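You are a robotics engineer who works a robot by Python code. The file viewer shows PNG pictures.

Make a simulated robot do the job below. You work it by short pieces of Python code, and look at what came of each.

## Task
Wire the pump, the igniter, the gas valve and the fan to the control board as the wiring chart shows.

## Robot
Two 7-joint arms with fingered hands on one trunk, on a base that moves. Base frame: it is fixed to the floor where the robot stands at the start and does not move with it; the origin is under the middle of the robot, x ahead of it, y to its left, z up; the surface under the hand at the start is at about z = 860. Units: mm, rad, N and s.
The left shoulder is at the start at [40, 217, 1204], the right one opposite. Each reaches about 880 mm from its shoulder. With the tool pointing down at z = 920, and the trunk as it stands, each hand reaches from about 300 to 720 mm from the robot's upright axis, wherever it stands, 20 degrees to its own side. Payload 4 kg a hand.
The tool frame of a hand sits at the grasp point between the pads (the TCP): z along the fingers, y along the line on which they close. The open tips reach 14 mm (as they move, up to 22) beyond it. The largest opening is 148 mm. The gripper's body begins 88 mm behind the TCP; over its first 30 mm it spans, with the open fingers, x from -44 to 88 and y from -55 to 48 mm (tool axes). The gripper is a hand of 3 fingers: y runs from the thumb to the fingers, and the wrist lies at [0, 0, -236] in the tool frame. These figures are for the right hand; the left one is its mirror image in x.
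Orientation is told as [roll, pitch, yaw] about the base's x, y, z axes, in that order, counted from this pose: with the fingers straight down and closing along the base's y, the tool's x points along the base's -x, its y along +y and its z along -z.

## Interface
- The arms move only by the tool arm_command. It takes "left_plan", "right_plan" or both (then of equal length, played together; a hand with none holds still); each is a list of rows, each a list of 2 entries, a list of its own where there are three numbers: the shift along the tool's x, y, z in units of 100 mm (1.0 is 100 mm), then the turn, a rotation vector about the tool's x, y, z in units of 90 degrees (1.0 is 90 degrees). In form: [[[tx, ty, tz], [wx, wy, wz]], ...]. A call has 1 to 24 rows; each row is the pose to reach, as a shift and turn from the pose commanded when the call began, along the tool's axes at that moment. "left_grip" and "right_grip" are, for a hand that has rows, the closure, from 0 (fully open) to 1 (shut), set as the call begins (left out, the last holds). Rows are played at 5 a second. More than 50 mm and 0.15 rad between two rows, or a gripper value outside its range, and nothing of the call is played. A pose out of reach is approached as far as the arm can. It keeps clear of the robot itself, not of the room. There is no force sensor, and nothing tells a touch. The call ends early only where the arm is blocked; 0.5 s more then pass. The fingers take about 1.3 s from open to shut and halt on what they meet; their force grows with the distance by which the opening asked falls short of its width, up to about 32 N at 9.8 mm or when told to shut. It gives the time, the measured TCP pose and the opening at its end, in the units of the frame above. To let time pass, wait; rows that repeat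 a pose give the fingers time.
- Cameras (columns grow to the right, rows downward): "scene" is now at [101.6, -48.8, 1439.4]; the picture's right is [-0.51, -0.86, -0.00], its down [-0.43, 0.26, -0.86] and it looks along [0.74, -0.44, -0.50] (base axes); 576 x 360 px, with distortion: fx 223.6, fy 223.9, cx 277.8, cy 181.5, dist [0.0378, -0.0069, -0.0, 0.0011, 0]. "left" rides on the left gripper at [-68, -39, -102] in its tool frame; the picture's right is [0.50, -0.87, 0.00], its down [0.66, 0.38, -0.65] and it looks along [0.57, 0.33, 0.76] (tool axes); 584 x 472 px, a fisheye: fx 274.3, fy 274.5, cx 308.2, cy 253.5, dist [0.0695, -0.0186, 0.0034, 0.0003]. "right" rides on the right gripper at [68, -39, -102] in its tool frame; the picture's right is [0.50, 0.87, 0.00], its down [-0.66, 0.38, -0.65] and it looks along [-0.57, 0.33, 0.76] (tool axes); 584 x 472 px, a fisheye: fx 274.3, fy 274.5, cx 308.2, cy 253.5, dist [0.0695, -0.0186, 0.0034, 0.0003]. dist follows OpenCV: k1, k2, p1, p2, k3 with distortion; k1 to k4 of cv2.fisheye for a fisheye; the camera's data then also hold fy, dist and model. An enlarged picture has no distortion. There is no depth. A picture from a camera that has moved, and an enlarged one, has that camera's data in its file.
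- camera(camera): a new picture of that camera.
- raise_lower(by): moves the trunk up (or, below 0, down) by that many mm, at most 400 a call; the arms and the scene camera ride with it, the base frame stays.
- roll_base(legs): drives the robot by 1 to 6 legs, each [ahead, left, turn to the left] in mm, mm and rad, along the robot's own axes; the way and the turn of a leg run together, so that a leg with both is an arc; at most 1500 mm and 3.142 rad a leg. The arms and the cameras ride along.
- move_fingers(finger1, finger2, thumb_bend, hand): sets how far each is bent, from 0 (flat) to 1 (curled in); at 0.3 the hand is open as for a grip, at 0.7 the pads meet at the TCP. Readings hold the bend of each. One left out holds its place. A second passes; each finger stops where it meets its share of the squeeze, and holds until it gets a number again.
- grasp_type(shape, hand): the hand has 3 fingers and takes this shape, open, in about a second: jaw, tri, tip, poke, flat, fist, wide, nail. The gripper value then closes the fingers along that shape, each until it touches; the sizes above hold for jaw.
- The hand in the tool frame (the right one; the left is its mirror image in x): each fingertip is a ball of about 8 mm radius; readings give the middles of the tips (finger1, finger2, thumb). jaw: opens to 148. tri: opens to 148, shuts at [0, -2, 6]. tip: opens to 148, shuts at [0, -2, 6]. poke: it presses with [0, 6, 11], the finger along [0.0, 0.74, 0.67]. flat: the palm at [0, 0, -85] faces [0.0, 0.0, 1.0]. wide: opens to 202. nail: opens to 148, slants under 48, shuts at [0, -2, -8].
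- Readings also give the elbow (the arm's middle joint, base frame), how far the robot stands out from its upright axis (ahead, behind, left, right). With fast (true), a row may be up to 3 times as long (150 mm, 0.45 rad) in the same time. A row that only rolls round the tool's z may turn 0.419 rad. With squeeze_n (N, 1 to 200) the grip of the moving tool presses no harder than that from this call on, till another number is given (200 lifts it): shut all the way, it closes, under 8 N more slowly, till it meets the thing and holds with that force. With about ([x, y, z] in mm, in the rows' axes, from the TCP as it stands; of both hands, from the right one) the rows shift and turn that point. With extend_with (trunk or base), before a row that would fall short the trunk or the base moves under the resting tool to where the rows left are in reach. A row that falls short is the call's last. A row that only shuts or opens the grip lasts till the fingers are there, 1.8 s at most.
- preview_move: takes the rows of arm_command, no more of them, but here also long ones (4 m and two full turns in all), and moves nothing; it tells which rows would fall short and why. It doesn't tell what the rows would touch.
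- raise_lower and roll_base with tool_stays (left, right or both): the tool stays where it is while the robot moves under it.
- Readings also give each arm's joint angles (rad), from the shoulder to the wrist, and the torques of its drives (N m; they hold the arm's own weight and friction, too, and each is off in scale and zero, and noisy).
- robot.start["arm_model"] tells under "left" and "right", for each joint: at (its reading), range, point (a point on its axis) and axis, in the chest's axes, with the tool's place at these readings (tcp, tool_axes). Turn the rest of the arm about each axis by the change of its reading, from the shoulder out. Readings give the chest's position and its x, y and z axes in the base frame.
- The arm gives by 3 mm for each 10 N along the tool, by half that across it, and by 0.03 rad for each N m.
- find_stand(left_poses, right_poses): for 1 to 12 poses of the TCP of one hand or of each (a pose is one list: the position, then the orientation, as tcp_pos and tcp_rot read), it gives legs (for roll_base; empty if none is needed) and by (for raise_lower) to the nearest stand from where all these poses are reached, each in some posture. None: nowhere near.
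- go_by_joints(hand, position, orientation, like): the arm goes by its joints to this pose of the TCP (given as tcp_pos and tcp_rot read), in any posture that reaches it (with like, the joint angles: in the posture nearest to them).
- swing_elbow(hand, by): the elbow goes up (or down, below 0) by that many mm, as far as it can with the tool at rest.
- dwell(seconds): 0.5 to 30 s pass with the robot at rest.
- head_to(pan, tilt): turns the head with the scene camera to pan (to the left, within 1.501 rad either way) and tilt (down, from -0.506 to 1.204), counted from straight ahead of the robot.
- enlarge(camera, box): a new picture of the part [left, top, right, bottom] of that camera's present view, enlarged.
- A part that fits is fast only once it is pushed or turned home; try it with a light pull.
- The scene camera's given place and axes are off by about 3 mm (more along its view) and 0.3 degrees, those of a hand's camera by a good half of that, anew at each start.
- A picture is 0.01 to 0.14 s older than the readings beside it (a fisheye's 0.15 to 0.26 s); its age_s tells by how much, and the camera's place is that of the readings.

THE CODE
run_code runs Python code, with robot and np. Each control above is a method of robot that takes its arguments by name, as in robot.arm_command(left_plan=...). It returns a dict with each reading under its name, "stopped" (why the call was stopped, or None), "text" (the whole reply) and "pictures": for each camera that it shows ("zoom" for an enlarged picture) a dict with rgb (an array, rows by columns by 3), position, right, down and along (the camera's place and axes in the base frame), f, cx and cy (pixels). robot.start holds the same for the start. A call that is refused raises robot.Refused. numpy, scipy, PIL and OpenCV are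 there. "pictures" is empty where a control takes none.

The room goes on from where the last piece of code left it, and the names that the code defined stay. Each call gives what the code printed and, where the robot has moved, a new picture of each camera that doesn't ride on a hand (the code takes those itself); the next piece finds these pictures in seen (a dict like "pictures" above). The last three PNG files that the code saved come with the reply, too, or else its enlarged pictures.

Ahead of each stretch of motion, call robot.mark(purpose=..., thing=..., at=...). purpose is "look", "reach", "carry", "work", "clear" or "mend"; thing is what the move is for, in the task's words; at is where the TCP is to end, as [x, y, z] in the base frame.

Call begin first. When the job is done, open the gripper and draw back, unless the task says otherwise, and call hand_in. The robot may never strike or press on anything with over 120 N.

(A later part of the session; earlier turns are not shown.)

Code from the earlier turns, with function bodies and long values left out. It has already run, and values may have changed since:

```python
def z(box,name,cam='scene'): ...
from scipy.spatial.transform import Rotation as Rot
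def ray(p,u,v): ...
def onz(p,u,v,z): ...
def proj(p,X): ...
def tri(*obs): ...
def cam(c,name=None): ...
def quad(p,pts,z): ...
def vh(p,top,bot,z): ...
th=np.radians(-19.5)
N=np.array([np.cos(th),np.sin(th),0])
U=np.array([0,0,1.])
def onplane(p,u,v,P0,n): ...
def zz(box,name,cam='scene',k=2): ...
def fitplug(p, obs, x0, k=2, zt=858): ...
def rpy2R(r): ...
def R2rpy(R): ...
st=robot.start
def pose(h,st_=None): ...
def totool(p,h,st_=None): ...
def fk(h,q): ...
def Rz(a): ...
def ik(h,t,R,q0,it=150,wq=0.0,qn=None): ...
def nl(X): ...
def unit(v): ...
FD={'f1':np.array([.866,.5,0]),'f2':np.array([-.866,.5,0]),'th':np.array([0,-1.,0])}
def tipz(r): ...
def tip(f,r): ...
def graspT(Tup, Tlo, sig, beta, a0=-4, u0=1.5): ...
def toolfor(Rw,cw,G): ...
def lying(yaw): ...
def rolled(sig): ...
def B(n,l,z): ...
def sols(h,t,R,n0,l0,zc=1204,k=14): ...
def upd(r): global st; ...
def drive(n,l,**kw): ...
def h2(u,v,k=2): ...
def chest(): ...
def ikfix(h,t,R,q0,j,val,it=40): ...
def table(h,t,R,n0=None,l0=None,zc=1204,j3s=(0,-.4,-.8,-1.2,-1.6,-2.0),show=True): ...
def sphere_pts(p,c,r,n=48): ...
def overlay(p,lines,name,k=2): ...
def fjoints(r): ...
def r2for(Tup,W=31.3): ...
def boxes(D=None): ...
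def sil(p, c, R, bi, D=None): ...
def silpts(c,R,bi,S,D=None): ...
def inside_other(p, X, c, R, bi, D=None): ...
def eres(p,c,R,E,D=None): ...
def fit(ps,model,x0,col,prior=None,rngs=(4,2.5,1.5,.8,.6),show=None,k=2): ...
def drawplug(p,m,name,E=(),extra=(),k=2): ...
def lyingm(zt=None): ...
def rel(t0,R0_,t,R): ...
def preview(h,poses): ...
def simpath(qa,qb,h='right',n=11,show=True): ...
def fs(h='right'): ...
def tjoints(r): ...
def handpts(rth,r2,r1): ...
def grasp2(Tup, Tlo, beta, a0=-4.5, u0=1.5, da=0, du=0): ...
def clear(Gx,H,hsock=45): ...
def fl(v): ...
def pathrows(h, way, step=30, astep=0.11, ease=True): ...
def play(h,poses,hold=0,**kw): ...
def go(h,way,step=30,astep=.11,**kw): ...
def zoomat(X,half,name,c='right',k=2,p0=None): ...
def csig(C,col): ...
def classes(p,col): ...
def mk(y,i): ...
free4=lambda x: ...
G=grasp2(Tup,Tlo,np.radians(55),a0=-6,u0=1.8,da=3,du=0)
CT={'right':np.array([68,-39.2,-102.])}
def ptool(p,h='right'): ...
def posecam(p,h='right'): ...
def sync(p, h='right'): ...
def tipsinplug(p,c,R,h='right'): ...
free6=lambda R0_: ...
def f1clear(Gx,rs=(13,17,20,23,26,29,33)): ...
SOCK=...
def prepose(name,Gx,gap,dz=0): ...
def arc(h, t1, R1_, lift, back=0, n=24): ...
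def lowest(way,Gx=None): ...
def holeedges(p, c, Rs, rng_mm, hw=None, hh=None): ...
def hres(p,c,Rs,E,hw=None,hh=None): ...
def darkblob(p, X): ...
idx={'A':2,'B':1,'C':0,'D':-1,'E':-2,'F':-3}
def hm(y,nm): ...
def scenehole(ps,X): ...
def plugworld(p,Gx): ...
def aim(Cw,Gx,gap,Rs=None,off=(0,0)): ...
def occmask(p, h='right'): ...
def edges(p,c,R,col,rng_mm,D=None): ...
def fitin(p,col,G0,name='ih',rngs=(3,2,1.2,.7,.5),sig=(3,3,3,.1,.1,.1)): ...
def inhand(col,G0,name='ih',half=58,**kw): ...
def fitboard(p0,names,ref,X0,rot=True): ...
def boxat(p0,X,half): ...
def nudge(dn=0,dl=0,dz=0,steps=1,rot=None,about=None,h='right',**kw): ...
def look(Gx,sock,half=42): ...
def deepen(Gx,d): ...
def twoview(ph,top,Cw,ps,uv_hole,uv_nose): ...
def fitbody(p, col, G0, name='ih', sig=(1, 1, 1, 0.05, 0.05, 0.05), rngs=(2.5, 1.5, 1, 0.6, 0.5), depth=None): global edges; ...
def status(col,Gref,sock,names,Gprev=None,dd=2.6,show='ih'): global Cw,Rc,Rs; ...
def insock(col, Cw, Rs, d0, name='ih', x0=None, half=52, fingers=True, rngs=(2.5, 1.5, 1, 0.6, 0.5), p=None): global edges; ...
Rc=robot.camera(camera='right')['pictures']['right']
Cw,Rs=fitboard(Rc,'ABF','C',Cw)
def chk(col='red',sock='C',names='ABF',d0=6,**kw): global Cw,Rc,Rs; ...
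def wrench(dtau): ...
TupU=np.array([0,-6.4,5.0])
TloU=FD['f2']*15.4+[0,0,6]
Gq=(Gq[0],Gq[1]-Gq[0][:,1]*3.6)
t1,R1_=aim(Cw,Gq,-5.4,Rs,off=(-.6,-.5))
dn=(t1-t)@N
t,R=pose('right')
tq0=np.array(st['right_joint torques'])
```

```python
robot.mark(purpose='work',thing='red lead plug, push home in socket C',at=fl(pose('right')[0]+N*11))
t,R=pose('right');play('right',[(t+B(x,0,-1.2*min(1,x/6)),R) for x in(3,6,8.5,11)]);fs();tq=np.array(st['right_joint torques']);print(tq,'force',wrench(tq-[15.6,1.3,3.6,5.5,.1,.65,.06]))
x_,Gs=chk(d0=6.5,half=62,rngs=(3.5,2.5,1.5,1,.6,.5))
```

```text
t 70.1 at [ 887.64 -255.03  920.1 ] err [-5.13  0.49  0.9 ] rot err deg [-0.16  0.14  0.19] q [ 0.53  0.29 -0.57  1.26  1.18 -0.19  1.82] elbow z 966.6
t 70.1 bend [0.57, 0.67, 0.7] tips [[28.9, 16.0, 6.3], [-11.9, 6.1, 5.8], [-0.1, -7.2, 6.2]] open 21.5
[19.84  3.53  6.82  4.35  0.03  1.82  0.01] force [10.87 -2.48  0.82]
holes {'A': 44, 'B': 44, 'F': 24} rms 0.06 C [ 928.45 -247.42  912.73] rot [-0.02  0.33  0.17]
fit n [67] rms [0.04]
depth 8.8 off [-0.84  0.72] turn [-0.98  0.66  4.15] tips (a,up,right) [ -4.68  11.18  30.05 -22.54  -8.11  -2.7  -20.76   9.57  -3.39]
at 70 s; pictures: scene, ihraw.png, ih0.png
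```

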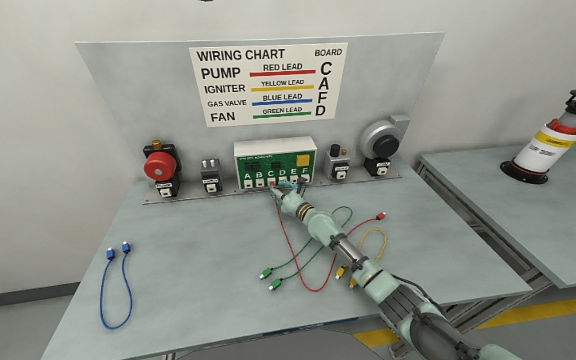

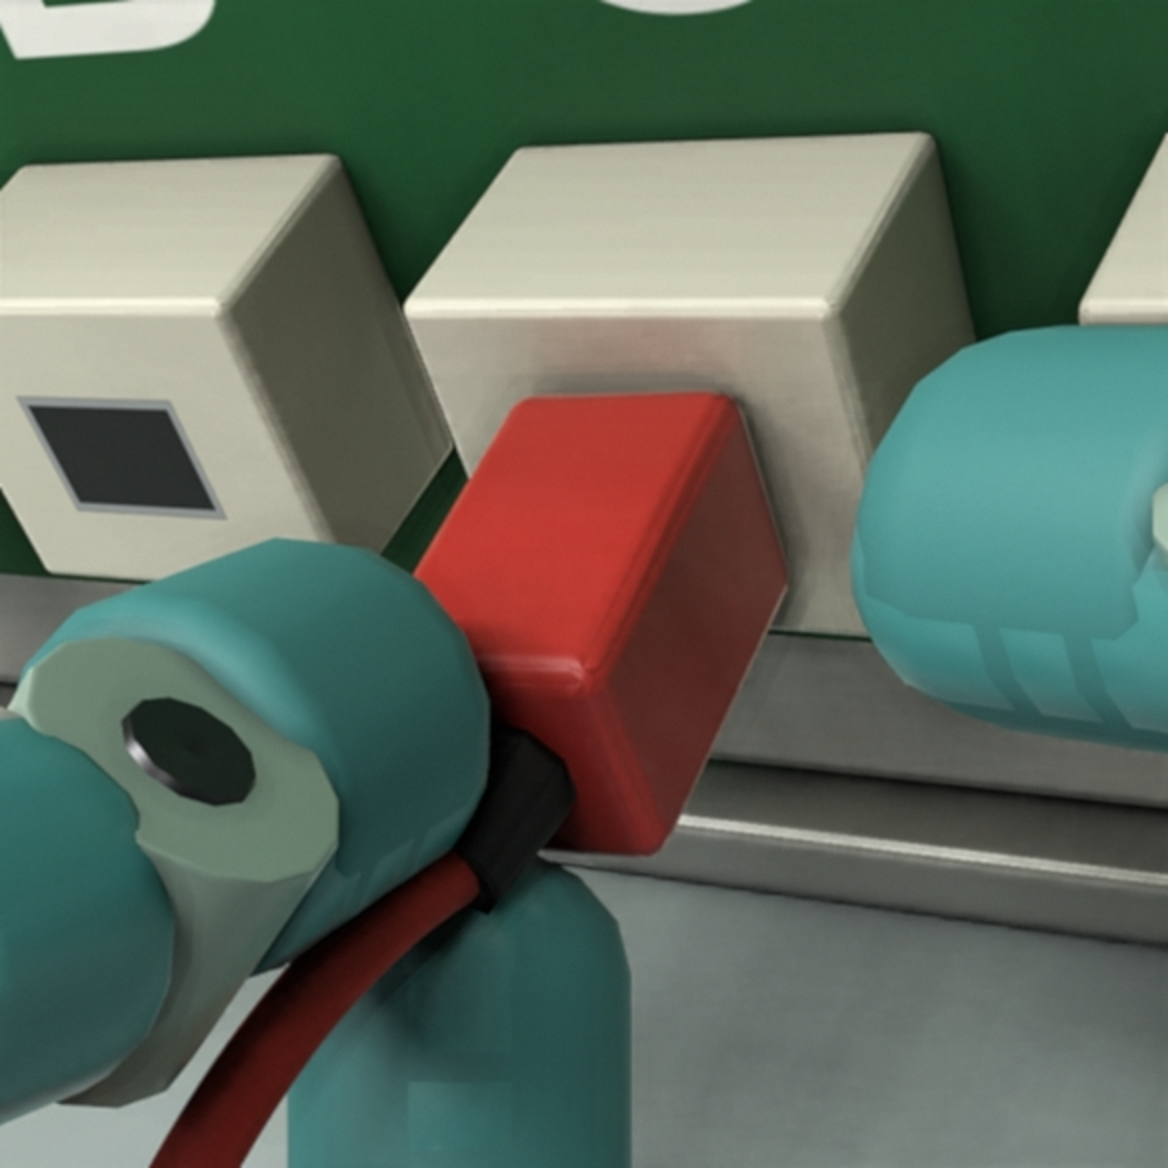

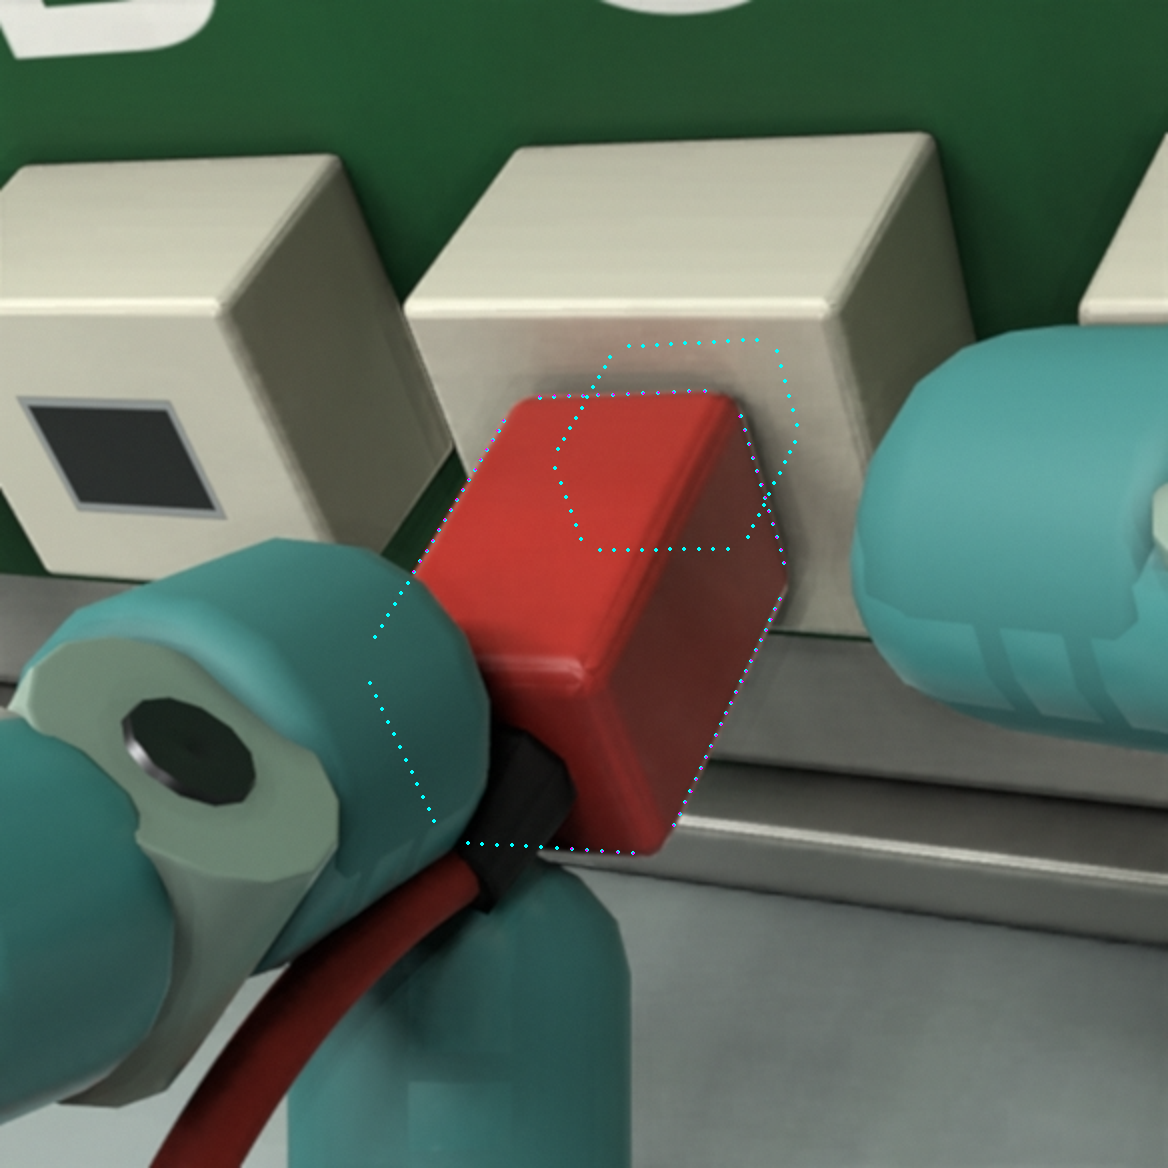

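```python
t,R=pose('right');play('right',[(t+B(1.5,1.2,-.3),R),(t+B(3.5,1.5,-.6),R)]);fs();tq=np.array(st['right_joint torques']);print(tq,'force',wrench(tq-[15.6,1.3,3.6,5.5,.1,.65,.06]))
x_,Gs=chk(d0=9,half=62)
```

```text
t 71.2 at [ 890.39 -252.89  919.6 ] err [-0.76  0.64  0.1 ] rot err deg [ 0.1  -0.15  0.38] q [ 0.54  0.29 -0.59  1.24  1.2  -0.17  1.81] elbow z 970.7
t 71.2 bend [0.57, 0.67, 0.7] tips [[28.9, 16.0, 6.3], [-12.3, 7.1, 4.3], [-0.2, -6.5, 4.5]] open 20.9
[20.45  4.45  7.63  3.76 -0.07  1.94  0.01] force [13.76 -3.29  0.1 ]
holes {'A': 44, 'B': 44, 'F': 20} rms 0.06 C [ 927.37 -248.87  911.25] rot [-0.04  0.43  0.28]
fit n [64] rms [0.05]
depth 9.4 off [-0.75  0.7 ] turn [-0.13  0.95  0.9 ] tips (a,up,right) [ -1.02  13.32  28.9  -21.77  -7.5   -1.37 -20.33  10.62  -2.34]
at 71 s; pictures: scene, ihraw.png, ih0.png
```

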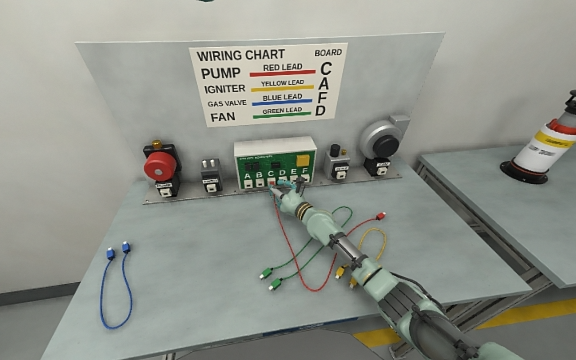

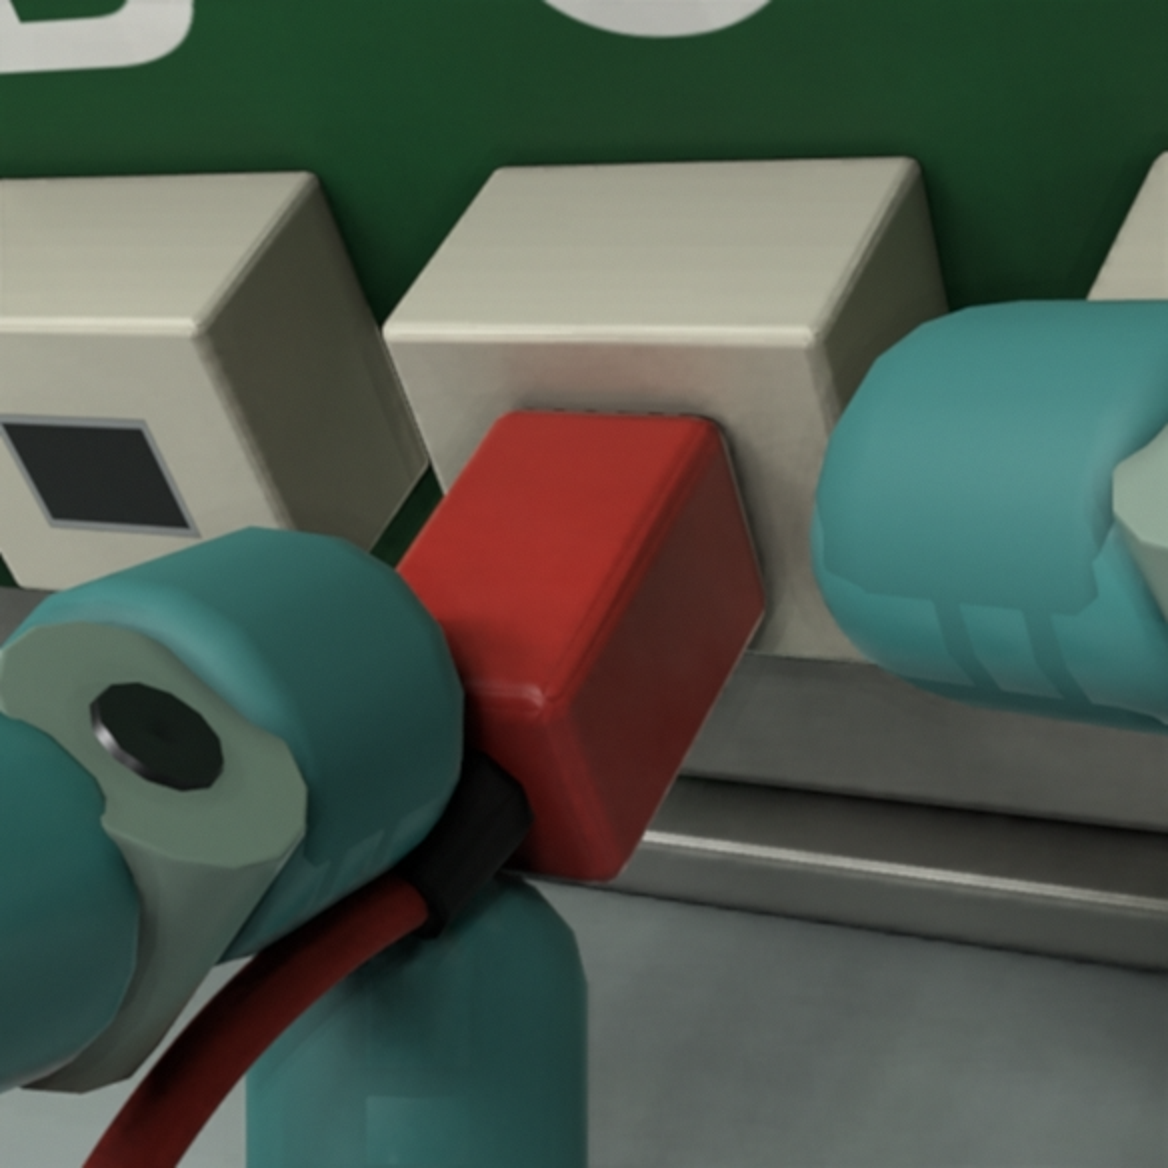

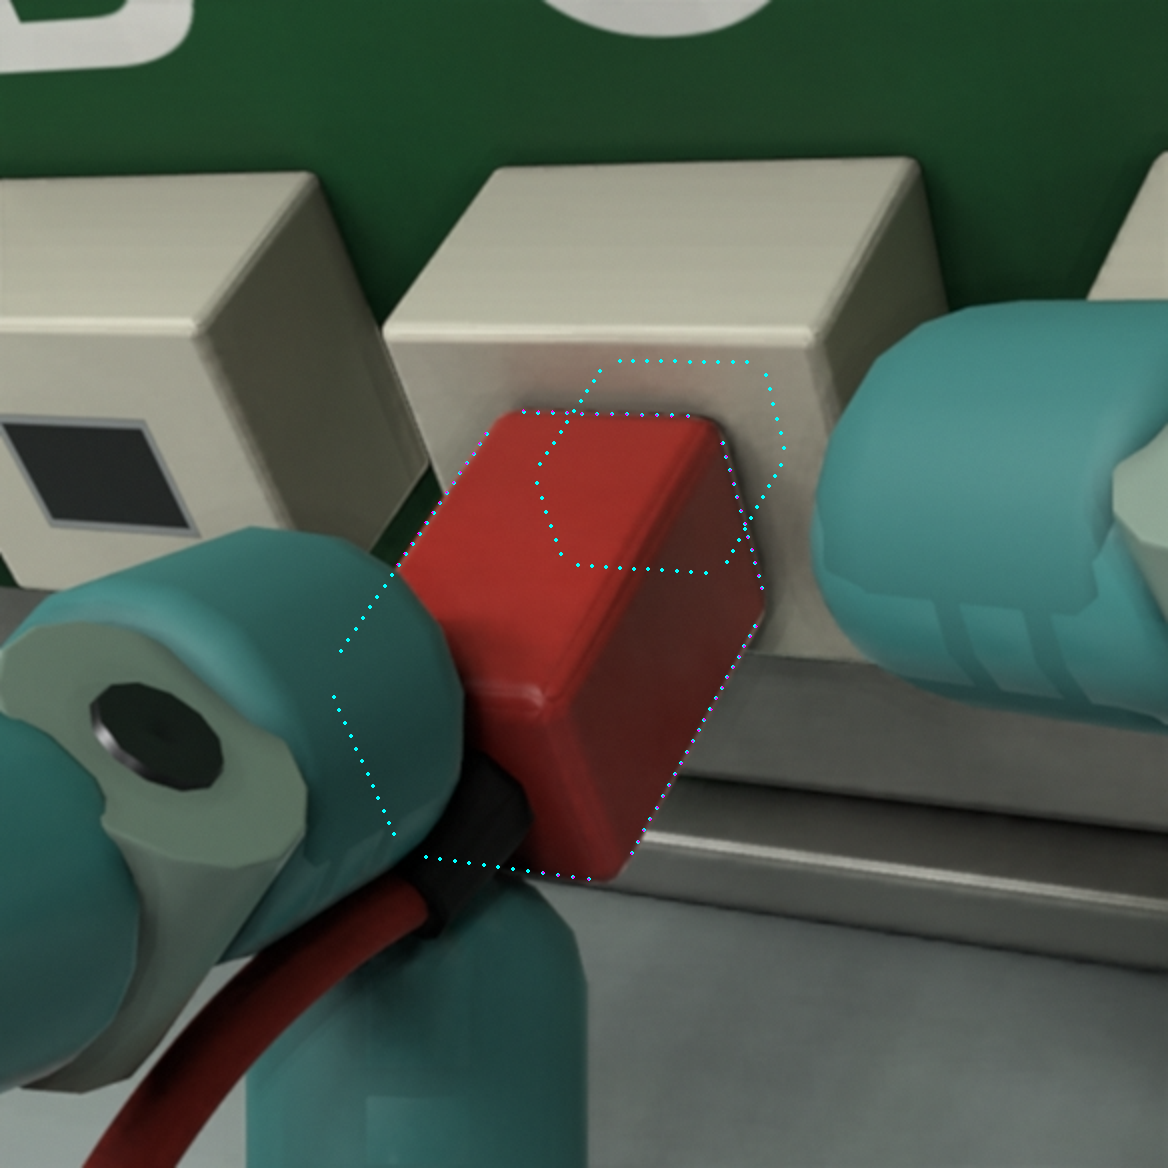

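```python
robot.mark(purpose='work',thing='red lead plug in socket C, light pull',at=fl(pose('right')[0]-N*5))
t,R=pose('right');play('right',[(t+B(-4,-.3,.5),R),(t+B(-8,-.6,1),R),(t+B(-11,-.6,1.2),R)]);fs();tq=np.array(st['right_joint torques']);print(tq,'force',wrench(tq-[15.0,1.3,3.6,5.5,.1,.65,.06]))
x_,Gs=chk(d0=9,half=62)
```

```text
t 72.4 at [ 886.27 -254.13  919.8 ] err [ 6.88 -0.65 -1.  ] rot err deg [-0.   -0.   -0.52] q [ 0.5   0.26 -0.51  1.29  1.13 -0.23  1.84] elbow z 959.6
t 72.4 bend [0.57, 0.66, 0.7] tips [[28.9, 16.0, 6.3], [-10.9, 6.3, 7.8], [0.3, -8.2, 5.8]] open 21.8
[15.3   1.44  4.1   6.25  0.1   1.05  0.09] force [-2.52 -1.32  2.17]
holes {'A': 44, 'B': 44, 'F': 28} rms 0.06 C [ 928.45 -248.45  910.28] rot [0.1  0.68 0.28]
fit n [68] rms [0.04]
depth 8.8 off [-1.1   1.11] turn [-0.25  1.13  1.28] tips (a,up,right) [ -5.38  13.28  30.25 -22.04  -6.42  -1.61 -23.26  11.94  -2.66]
at 72 s; pictures: scene, ihraw.png, ih0.png
```

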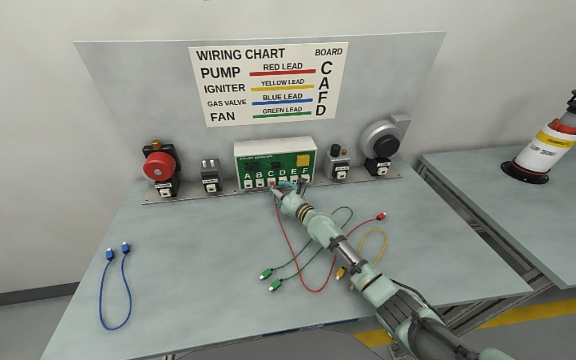

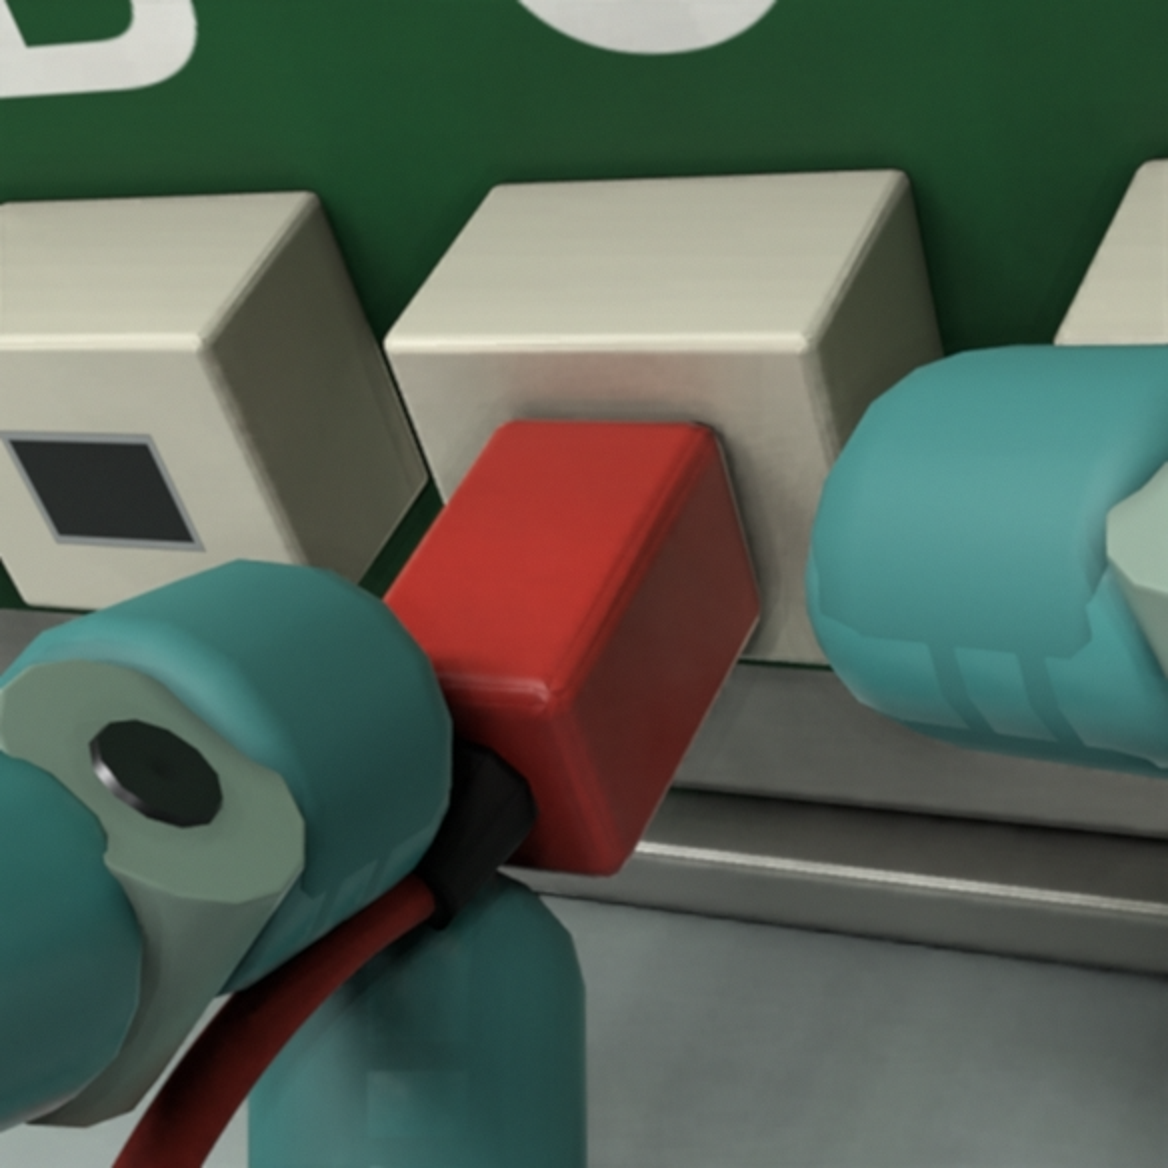

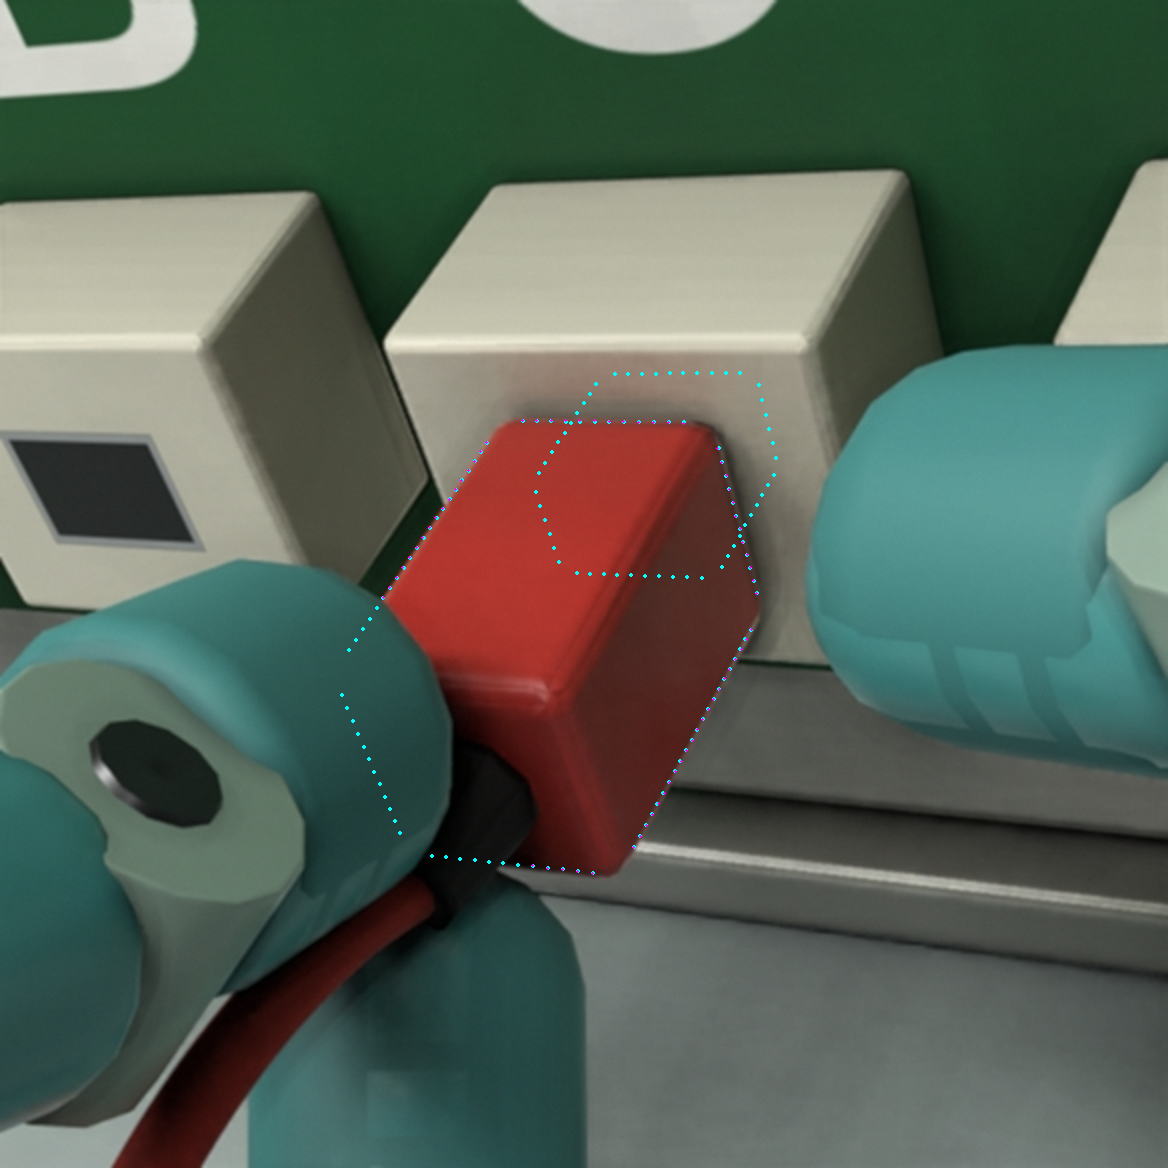

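```python
t,R=pose('right');play('right',[(t+B(-2,0,0),R),(t+B(-4,0,0),R)]);fs();tq=np.array(st['right_joint torques']);print(tq,'force',wrench(tq-[15.0,1.3,3.6,5.5,.1,.65,.06]))
x_,Gs=chk(d0=9,half=62,name='ih1')
robot.mark(purpose='clear',thing='red lead plug in socket C',at=fl(pose('right')[0]+B(-30,-45,25)))
upd(robot.move_fingers(finger2=0.56,hand='right'));fs()
ps=zz([300,185,420,260],'lr','scene')
```

```text
t 73.4 at [ 883.04 -255.81  921.9 ] err [ 0.77 -1.67  2.1 ] rot err deg [-0.01 -0.18  0.04] q [ 0.48  0.26 -0.49  1.31  1.11 -0.24  1.85] elbow z 956.4
t 73.4 bend [0.57, 0.67, 0.7] tips [[28.9, 16.0, 6.3], [-9.6, 6.4, 6.5], [0.4, -6.2, 6.6]] open 21.5
[13.74  1.4   3.24  6.59  0.19  0.74  0.05] force [-7.64 -1.68  2.3 ]
holes {'A': 42, 'B': 44, 'F': 27} rms 0.22 C [ 924.75 -246.7   913.74] rot [-1.09 -0.42 -1.27]
fit n [70] rms [0.04]
depth 9.3 off [-2.69  0.13] turn [0.17 3.85 5.1 ] tips (a,up,right) [ -9.5   13.6   29.17 -24.98  -5.2   -2.15 -24.75  10.83  -3.46]
t 74.7 bend [0.57, 0.56, 0.7] tips [[28.9, 16.0, 6.3], [-28.9, 16.6, 5.6], [-0.2, -6.2, 4.8]] open 20.5
at 75 s; pictures: scene, ih1raw.png, ih10.png, lr.png
```

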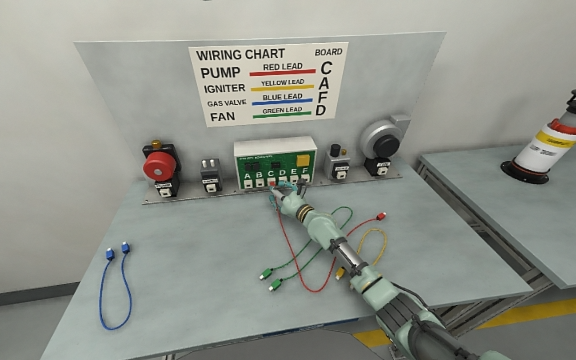

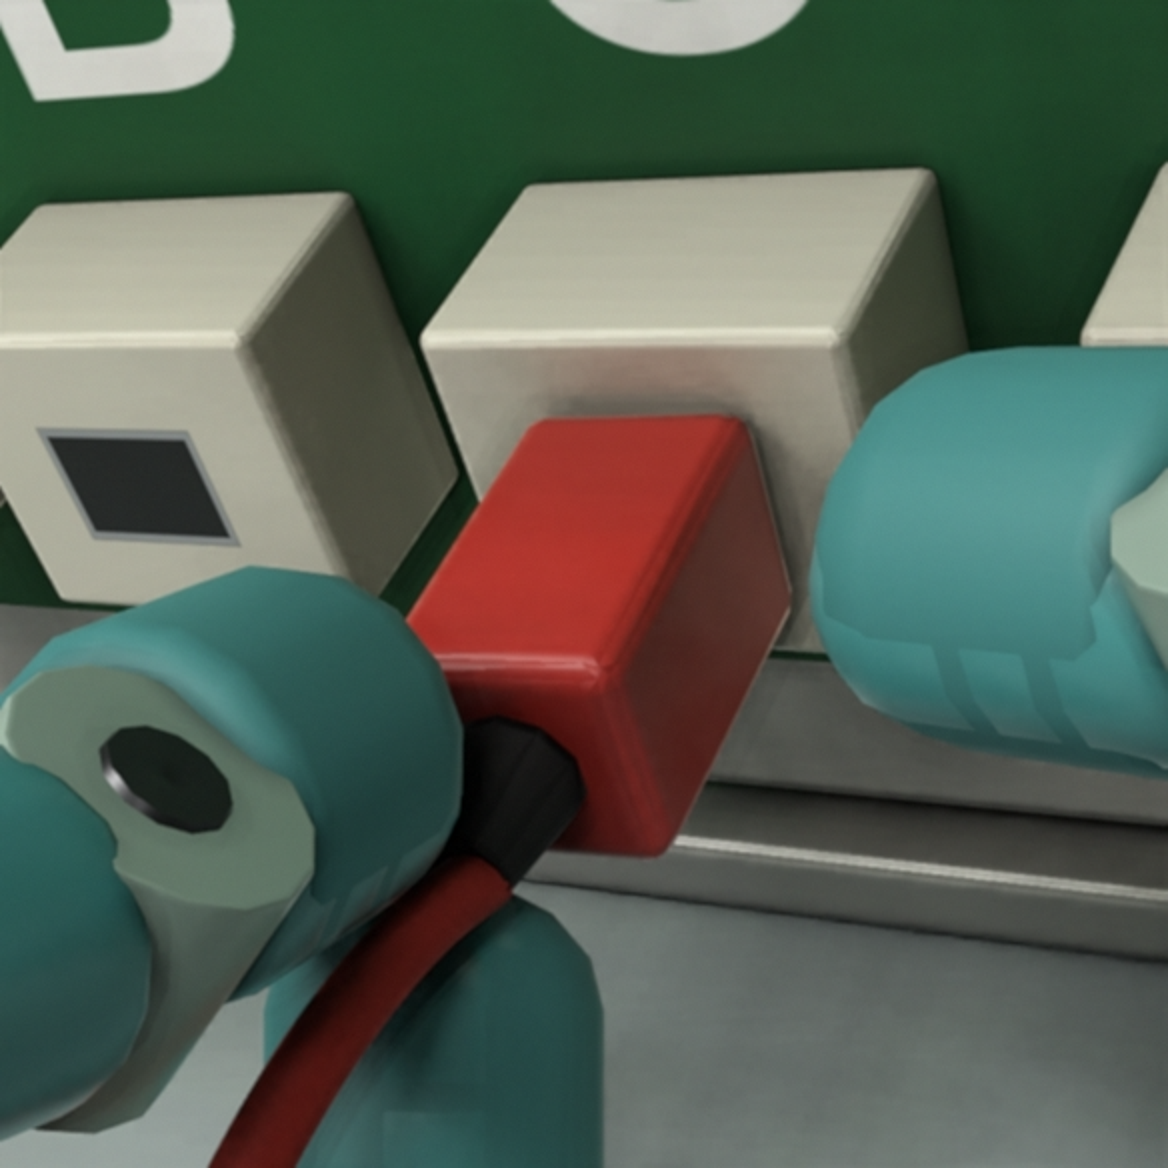

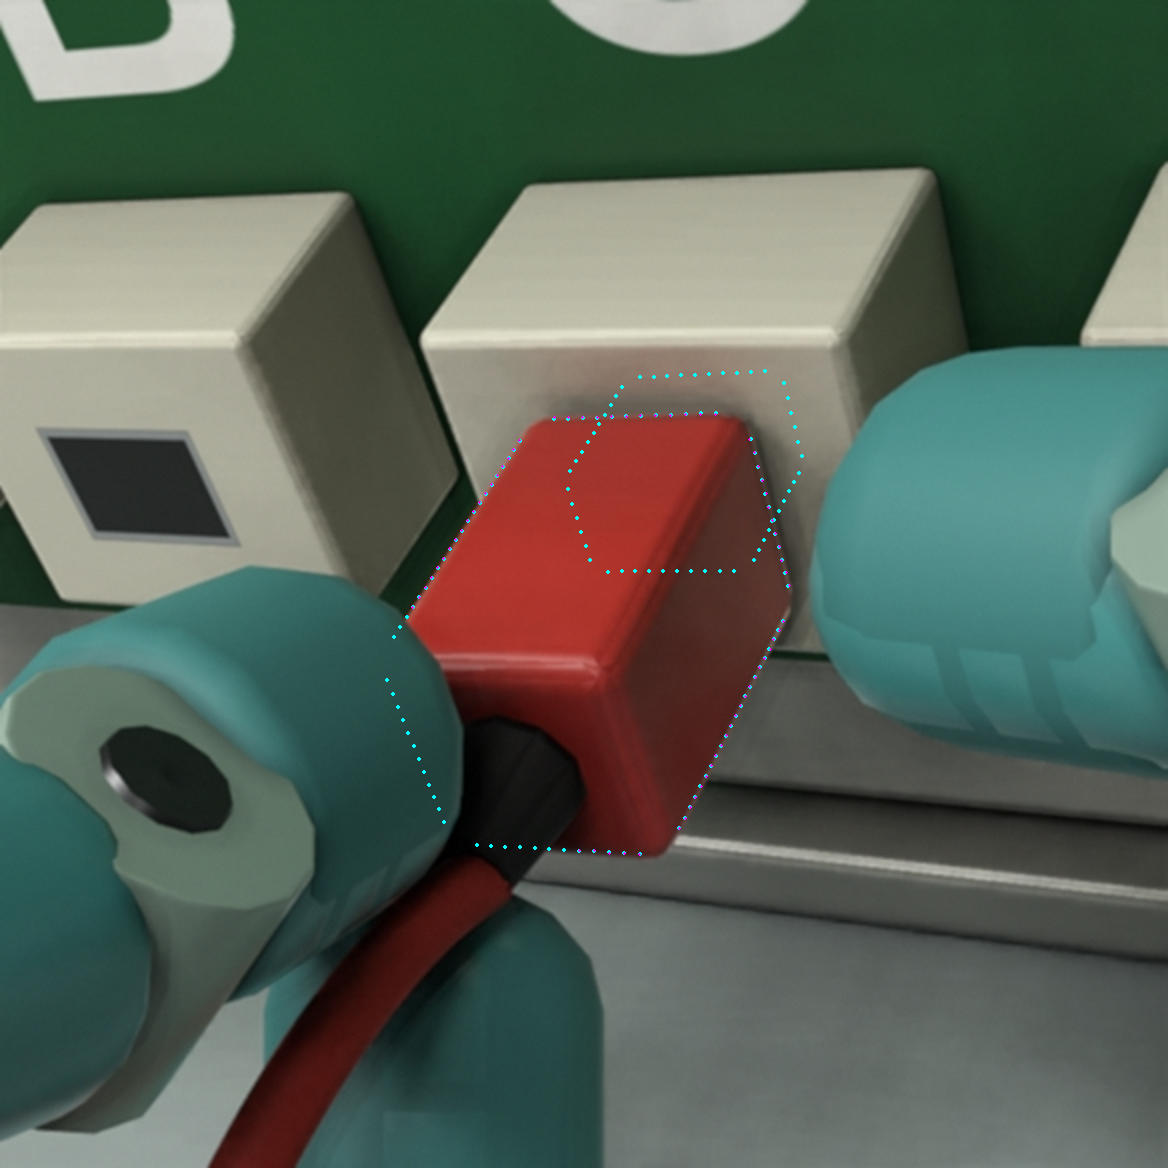

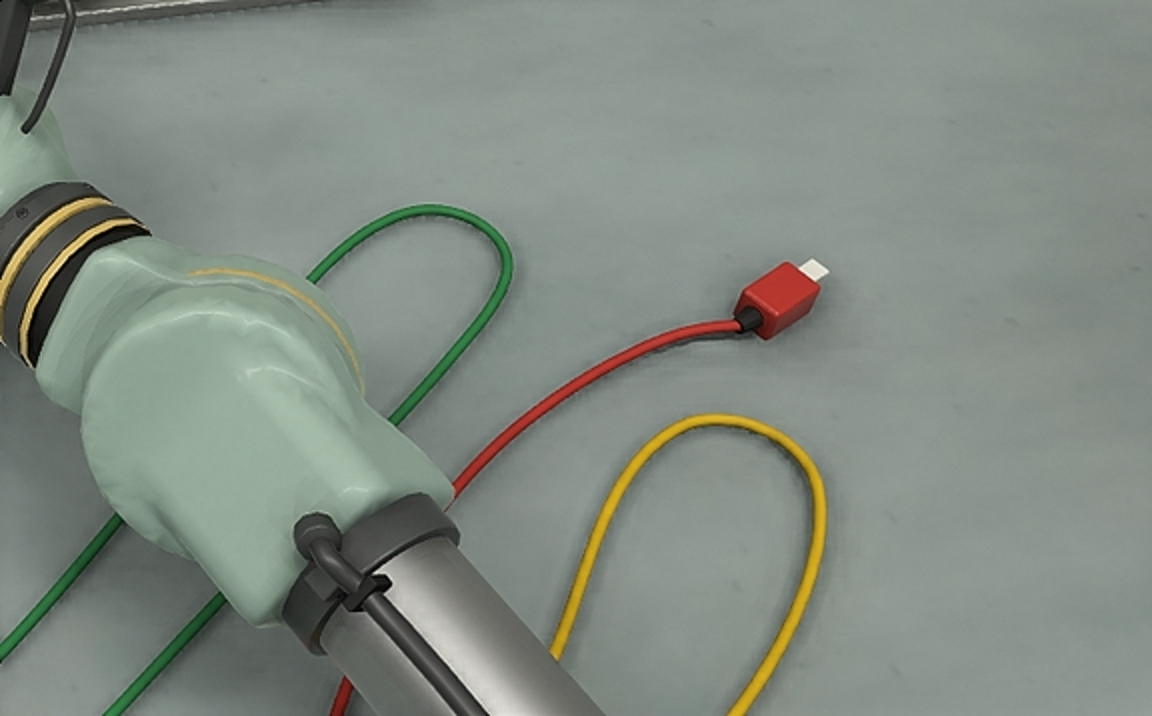

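```python
import inspect, time
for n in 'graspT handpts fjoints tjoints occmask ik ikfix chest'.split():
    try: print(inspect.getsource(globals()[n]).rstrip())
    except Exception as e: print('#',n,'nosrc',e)
np.set_printoptions(precision=2,suppress=True)
print(FD,CT,SOCK,idx)
for n in 'G G3 G5 Gq'.split(): print(n,globals()[n][1],globals()[n][0].T.ravel())
print({k:v for k,v in st.items() if k not in('text','pictures')})
cam('right','r');cam('scene','s')
```

```text
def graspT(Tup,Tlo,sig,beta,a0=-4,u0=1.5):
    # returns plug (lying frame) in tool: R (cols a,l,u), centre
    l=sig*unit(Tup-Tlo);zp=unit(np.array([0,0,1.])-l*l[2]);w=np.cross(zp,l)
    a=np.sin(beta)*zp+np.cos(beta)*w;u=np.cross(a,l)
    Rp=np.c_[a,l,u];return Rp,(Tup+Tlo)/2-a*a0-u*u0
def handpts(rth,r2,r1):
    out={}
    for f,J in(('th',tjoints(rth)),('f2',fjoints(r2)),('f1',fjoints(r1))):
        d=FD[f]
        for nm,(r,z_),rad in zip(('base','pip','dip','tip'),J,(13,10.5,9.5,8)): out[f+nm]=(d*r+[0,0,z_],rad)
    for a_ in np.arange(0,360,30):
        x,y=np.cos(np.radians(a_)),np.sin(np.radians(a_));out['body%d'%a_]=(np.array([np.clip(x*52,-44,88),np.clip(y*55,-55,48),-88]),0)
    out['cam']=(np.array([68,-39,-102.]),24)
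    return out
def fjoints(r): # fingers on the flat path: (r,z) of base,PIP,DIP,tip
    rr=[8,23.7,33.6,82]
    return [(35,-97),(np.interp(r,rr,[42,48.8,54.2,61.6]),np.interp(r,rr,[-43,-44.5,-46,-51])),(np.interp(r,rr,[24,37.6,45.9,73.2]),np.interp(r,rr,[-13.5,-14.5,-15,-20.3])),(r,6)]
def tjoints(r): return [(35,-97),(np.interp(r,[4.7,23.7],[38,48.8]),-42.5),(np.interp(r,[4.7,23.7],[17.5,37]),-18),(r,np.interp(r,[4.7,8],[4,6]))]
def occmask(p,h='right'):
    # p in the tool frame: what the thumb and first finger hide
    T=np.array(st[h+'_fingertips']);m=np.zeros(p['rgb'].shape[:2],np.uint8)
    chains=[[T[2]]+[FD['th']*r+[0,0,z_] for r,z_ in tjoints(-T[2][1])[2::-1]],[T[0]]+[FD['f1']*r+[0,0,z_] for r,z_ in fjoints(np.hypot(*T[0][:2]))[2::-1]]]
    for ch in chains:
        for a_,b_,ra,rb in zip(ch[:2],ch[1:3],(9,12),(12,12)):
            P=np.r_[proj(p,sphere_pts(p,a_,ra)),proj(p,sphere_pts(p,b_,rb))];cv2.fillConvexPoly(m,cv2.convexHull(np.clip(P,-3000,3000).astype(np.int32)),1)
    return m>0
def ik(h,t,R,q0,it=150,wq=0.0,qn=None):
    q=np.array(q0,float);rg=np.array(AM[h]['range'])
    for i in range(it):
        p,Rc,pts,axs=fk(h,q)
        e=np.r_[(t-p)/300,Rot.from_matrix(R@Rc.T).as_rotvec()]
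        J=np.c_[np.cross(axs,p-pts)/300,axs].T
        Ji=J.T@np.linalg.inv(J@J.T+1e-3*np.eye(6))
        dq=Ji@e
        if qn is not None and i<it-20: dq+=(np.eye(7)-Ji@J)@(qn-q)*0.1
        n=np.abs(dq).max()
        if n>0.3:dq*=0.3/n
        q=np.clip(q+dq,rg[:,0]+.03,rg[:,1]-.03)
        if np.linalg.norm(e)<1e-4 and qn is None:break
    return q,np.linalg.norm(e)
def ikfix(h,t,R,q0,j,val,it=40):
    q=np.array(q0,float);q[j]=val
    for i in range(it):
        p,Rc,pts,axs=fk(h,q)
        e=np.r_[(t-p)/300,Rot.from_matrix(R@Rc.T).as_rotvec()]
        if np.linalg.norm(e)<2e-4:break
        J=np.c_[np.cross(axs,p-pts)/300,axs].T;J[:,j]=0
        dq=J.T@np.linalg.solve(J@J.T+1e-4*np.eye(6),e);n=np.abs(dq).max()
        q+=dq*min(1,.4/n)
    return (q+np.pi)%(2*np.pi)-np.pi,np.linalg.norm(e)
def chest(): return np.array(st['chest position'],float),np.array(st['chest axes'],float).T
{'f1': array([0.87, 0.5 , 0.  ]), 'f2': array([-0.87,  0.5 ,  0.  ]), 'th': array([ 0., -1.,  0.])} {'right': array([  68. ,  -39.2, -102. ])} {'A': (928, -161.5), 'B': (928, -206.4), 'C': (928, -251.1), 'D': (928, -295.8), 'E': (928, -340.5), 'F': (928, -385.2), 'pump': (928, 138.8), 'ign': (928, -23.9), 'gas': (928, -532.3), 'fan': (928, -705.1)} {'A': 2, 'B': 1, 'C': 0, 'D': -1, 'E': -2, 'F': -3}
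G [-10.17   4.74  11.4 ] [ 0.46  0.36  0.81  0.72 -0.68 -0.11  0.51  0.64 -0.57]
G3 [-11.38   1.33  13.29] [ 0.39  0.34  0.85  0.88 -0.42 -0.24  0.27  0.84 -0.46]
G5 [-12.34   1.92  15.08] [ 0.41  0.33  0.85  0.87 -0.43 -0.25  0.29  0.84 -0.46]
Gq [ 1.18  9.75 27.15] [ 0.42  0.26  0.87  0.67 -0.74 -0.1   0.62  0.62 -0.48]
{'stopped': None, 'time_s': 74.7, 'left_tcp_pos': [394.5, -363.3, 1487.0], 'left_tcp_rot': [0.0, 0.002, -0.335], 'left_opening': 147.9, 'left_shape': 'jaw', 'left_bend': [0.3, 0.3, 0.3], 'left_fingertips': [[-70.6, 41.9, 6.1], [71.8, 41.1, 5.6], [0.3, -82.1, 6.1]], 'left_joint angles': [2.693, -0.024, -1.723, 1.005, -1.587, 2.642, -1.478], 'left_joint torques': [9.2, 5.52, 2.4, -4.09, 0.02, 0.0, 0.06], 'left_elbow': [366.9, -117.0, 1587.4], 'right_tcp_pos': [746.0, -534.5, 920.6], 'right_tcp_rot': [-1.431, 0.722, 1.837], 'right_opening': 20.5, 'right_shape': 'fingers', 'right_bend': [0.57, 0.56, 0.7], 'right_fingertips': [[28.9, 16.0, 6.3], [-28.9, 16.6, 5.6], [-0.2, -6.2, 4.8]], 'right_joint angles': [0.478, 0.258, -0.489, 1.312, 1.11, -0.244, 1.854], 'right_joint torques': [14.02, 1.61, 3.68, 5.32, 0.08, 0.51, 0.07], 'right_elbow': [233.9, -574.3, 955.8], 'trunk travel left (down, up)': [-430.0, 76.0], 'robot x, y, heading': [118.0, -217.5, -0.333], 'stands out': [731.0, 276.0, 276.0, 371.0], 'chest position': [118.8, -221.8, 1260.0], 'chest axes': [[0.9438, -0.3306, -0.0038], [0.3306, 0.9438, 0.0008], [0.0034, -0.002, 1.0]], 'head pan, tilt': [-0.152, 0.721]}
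at 75 s; pictures: r.png, s.png
```

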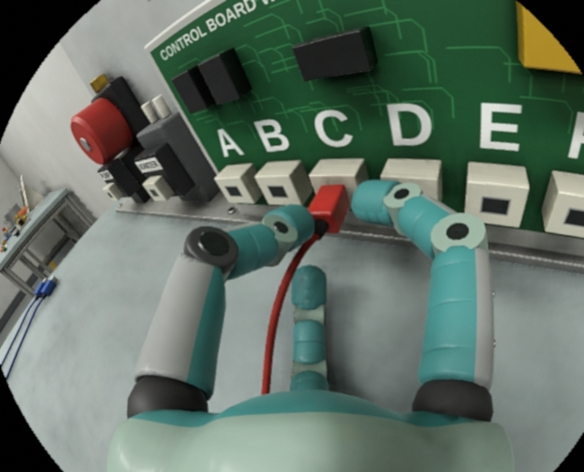

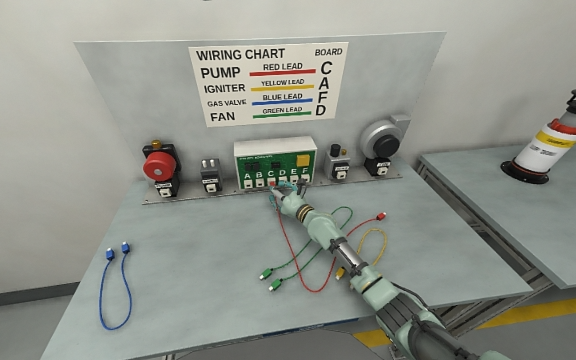

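```python
cw=np.array([504.1,-825.0,868.9]);yw=np.radians(-85.9)
ps=zoomat(cw,14,'a','scene')
print(proj(ps,cw)*2)
tp,Rp=toolfor(Rz(yw),cw+Rz(yw)[:,1]*2.2,G)
print('pick',nl(tp),Rz(-th)@Rp)
t,R=pose('right');print(nl(t),Rz(-th)@R)
table('right',tp+U*60,Rp,j3s=(0,-.3,-.6,-.9))
print(np.degrees(np.linalg.norm(Rot.from_matrix(R.T@Rp).as_rotvec())))
zz([230,170,420,300],'b')
```

```text
[[578.82 357.76]]
pick [ 760.93 -598.04  877.65] [[ 0.85 -0.48  0.22]
 [-0.13 -0.6  -0.79]
 [ 0.51  0.64 -0.57]]
[ 881.63 -254.82  920.6 ] [[ 0.43  0.26  0.87]
 [-0.62 -0.62  0.49]
 [ 0.66 -0.74 -0.1 ]]
    [ 0.58  0.07  0.    1.47 -0.18 -2.    2.37] margin 0.47 elbow [ 447. -409.  972.]
    [ 0.58  0.07  0.    1.47  1.64  2.   -2.1 ] margin 0.47 elbow [ 447. -409.  972.]
    [ 0.61  0.28 -0.3   1.47  0.25 -2.27  2.74] margin 0.27 elbow [ 450. -475.  987.]
    [ 0.61  0.28 -0.3   1.47  1.75  2.27 -2.05] margin 0.59 elbow [ 450. -475.  987.]
    [ 0.7   0.45 -0.6   1.47  0.67 -2.46  3.1 ] margin -0.10 elbow [ 459. -527. 1019.]
    [ 0.7   0.45 -0.6   1.47  1.9   2.46 -1.95] margin 0.40 elbow [ 459. -527. 1019.]
    [ 0.83  0.57 -0.9   1.47  0.99 -2.53 -2.9 ] margin 0.10 elbow [ 472. -562. 1059.]
    [ 0.83  0.57 -0.9   1.47  2.12  2.53 -1.77] margin 0.34 elbow [ 472. -562. 1059.]
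106.67911291838784
at 75 s; pictures: a.png, b.png
```

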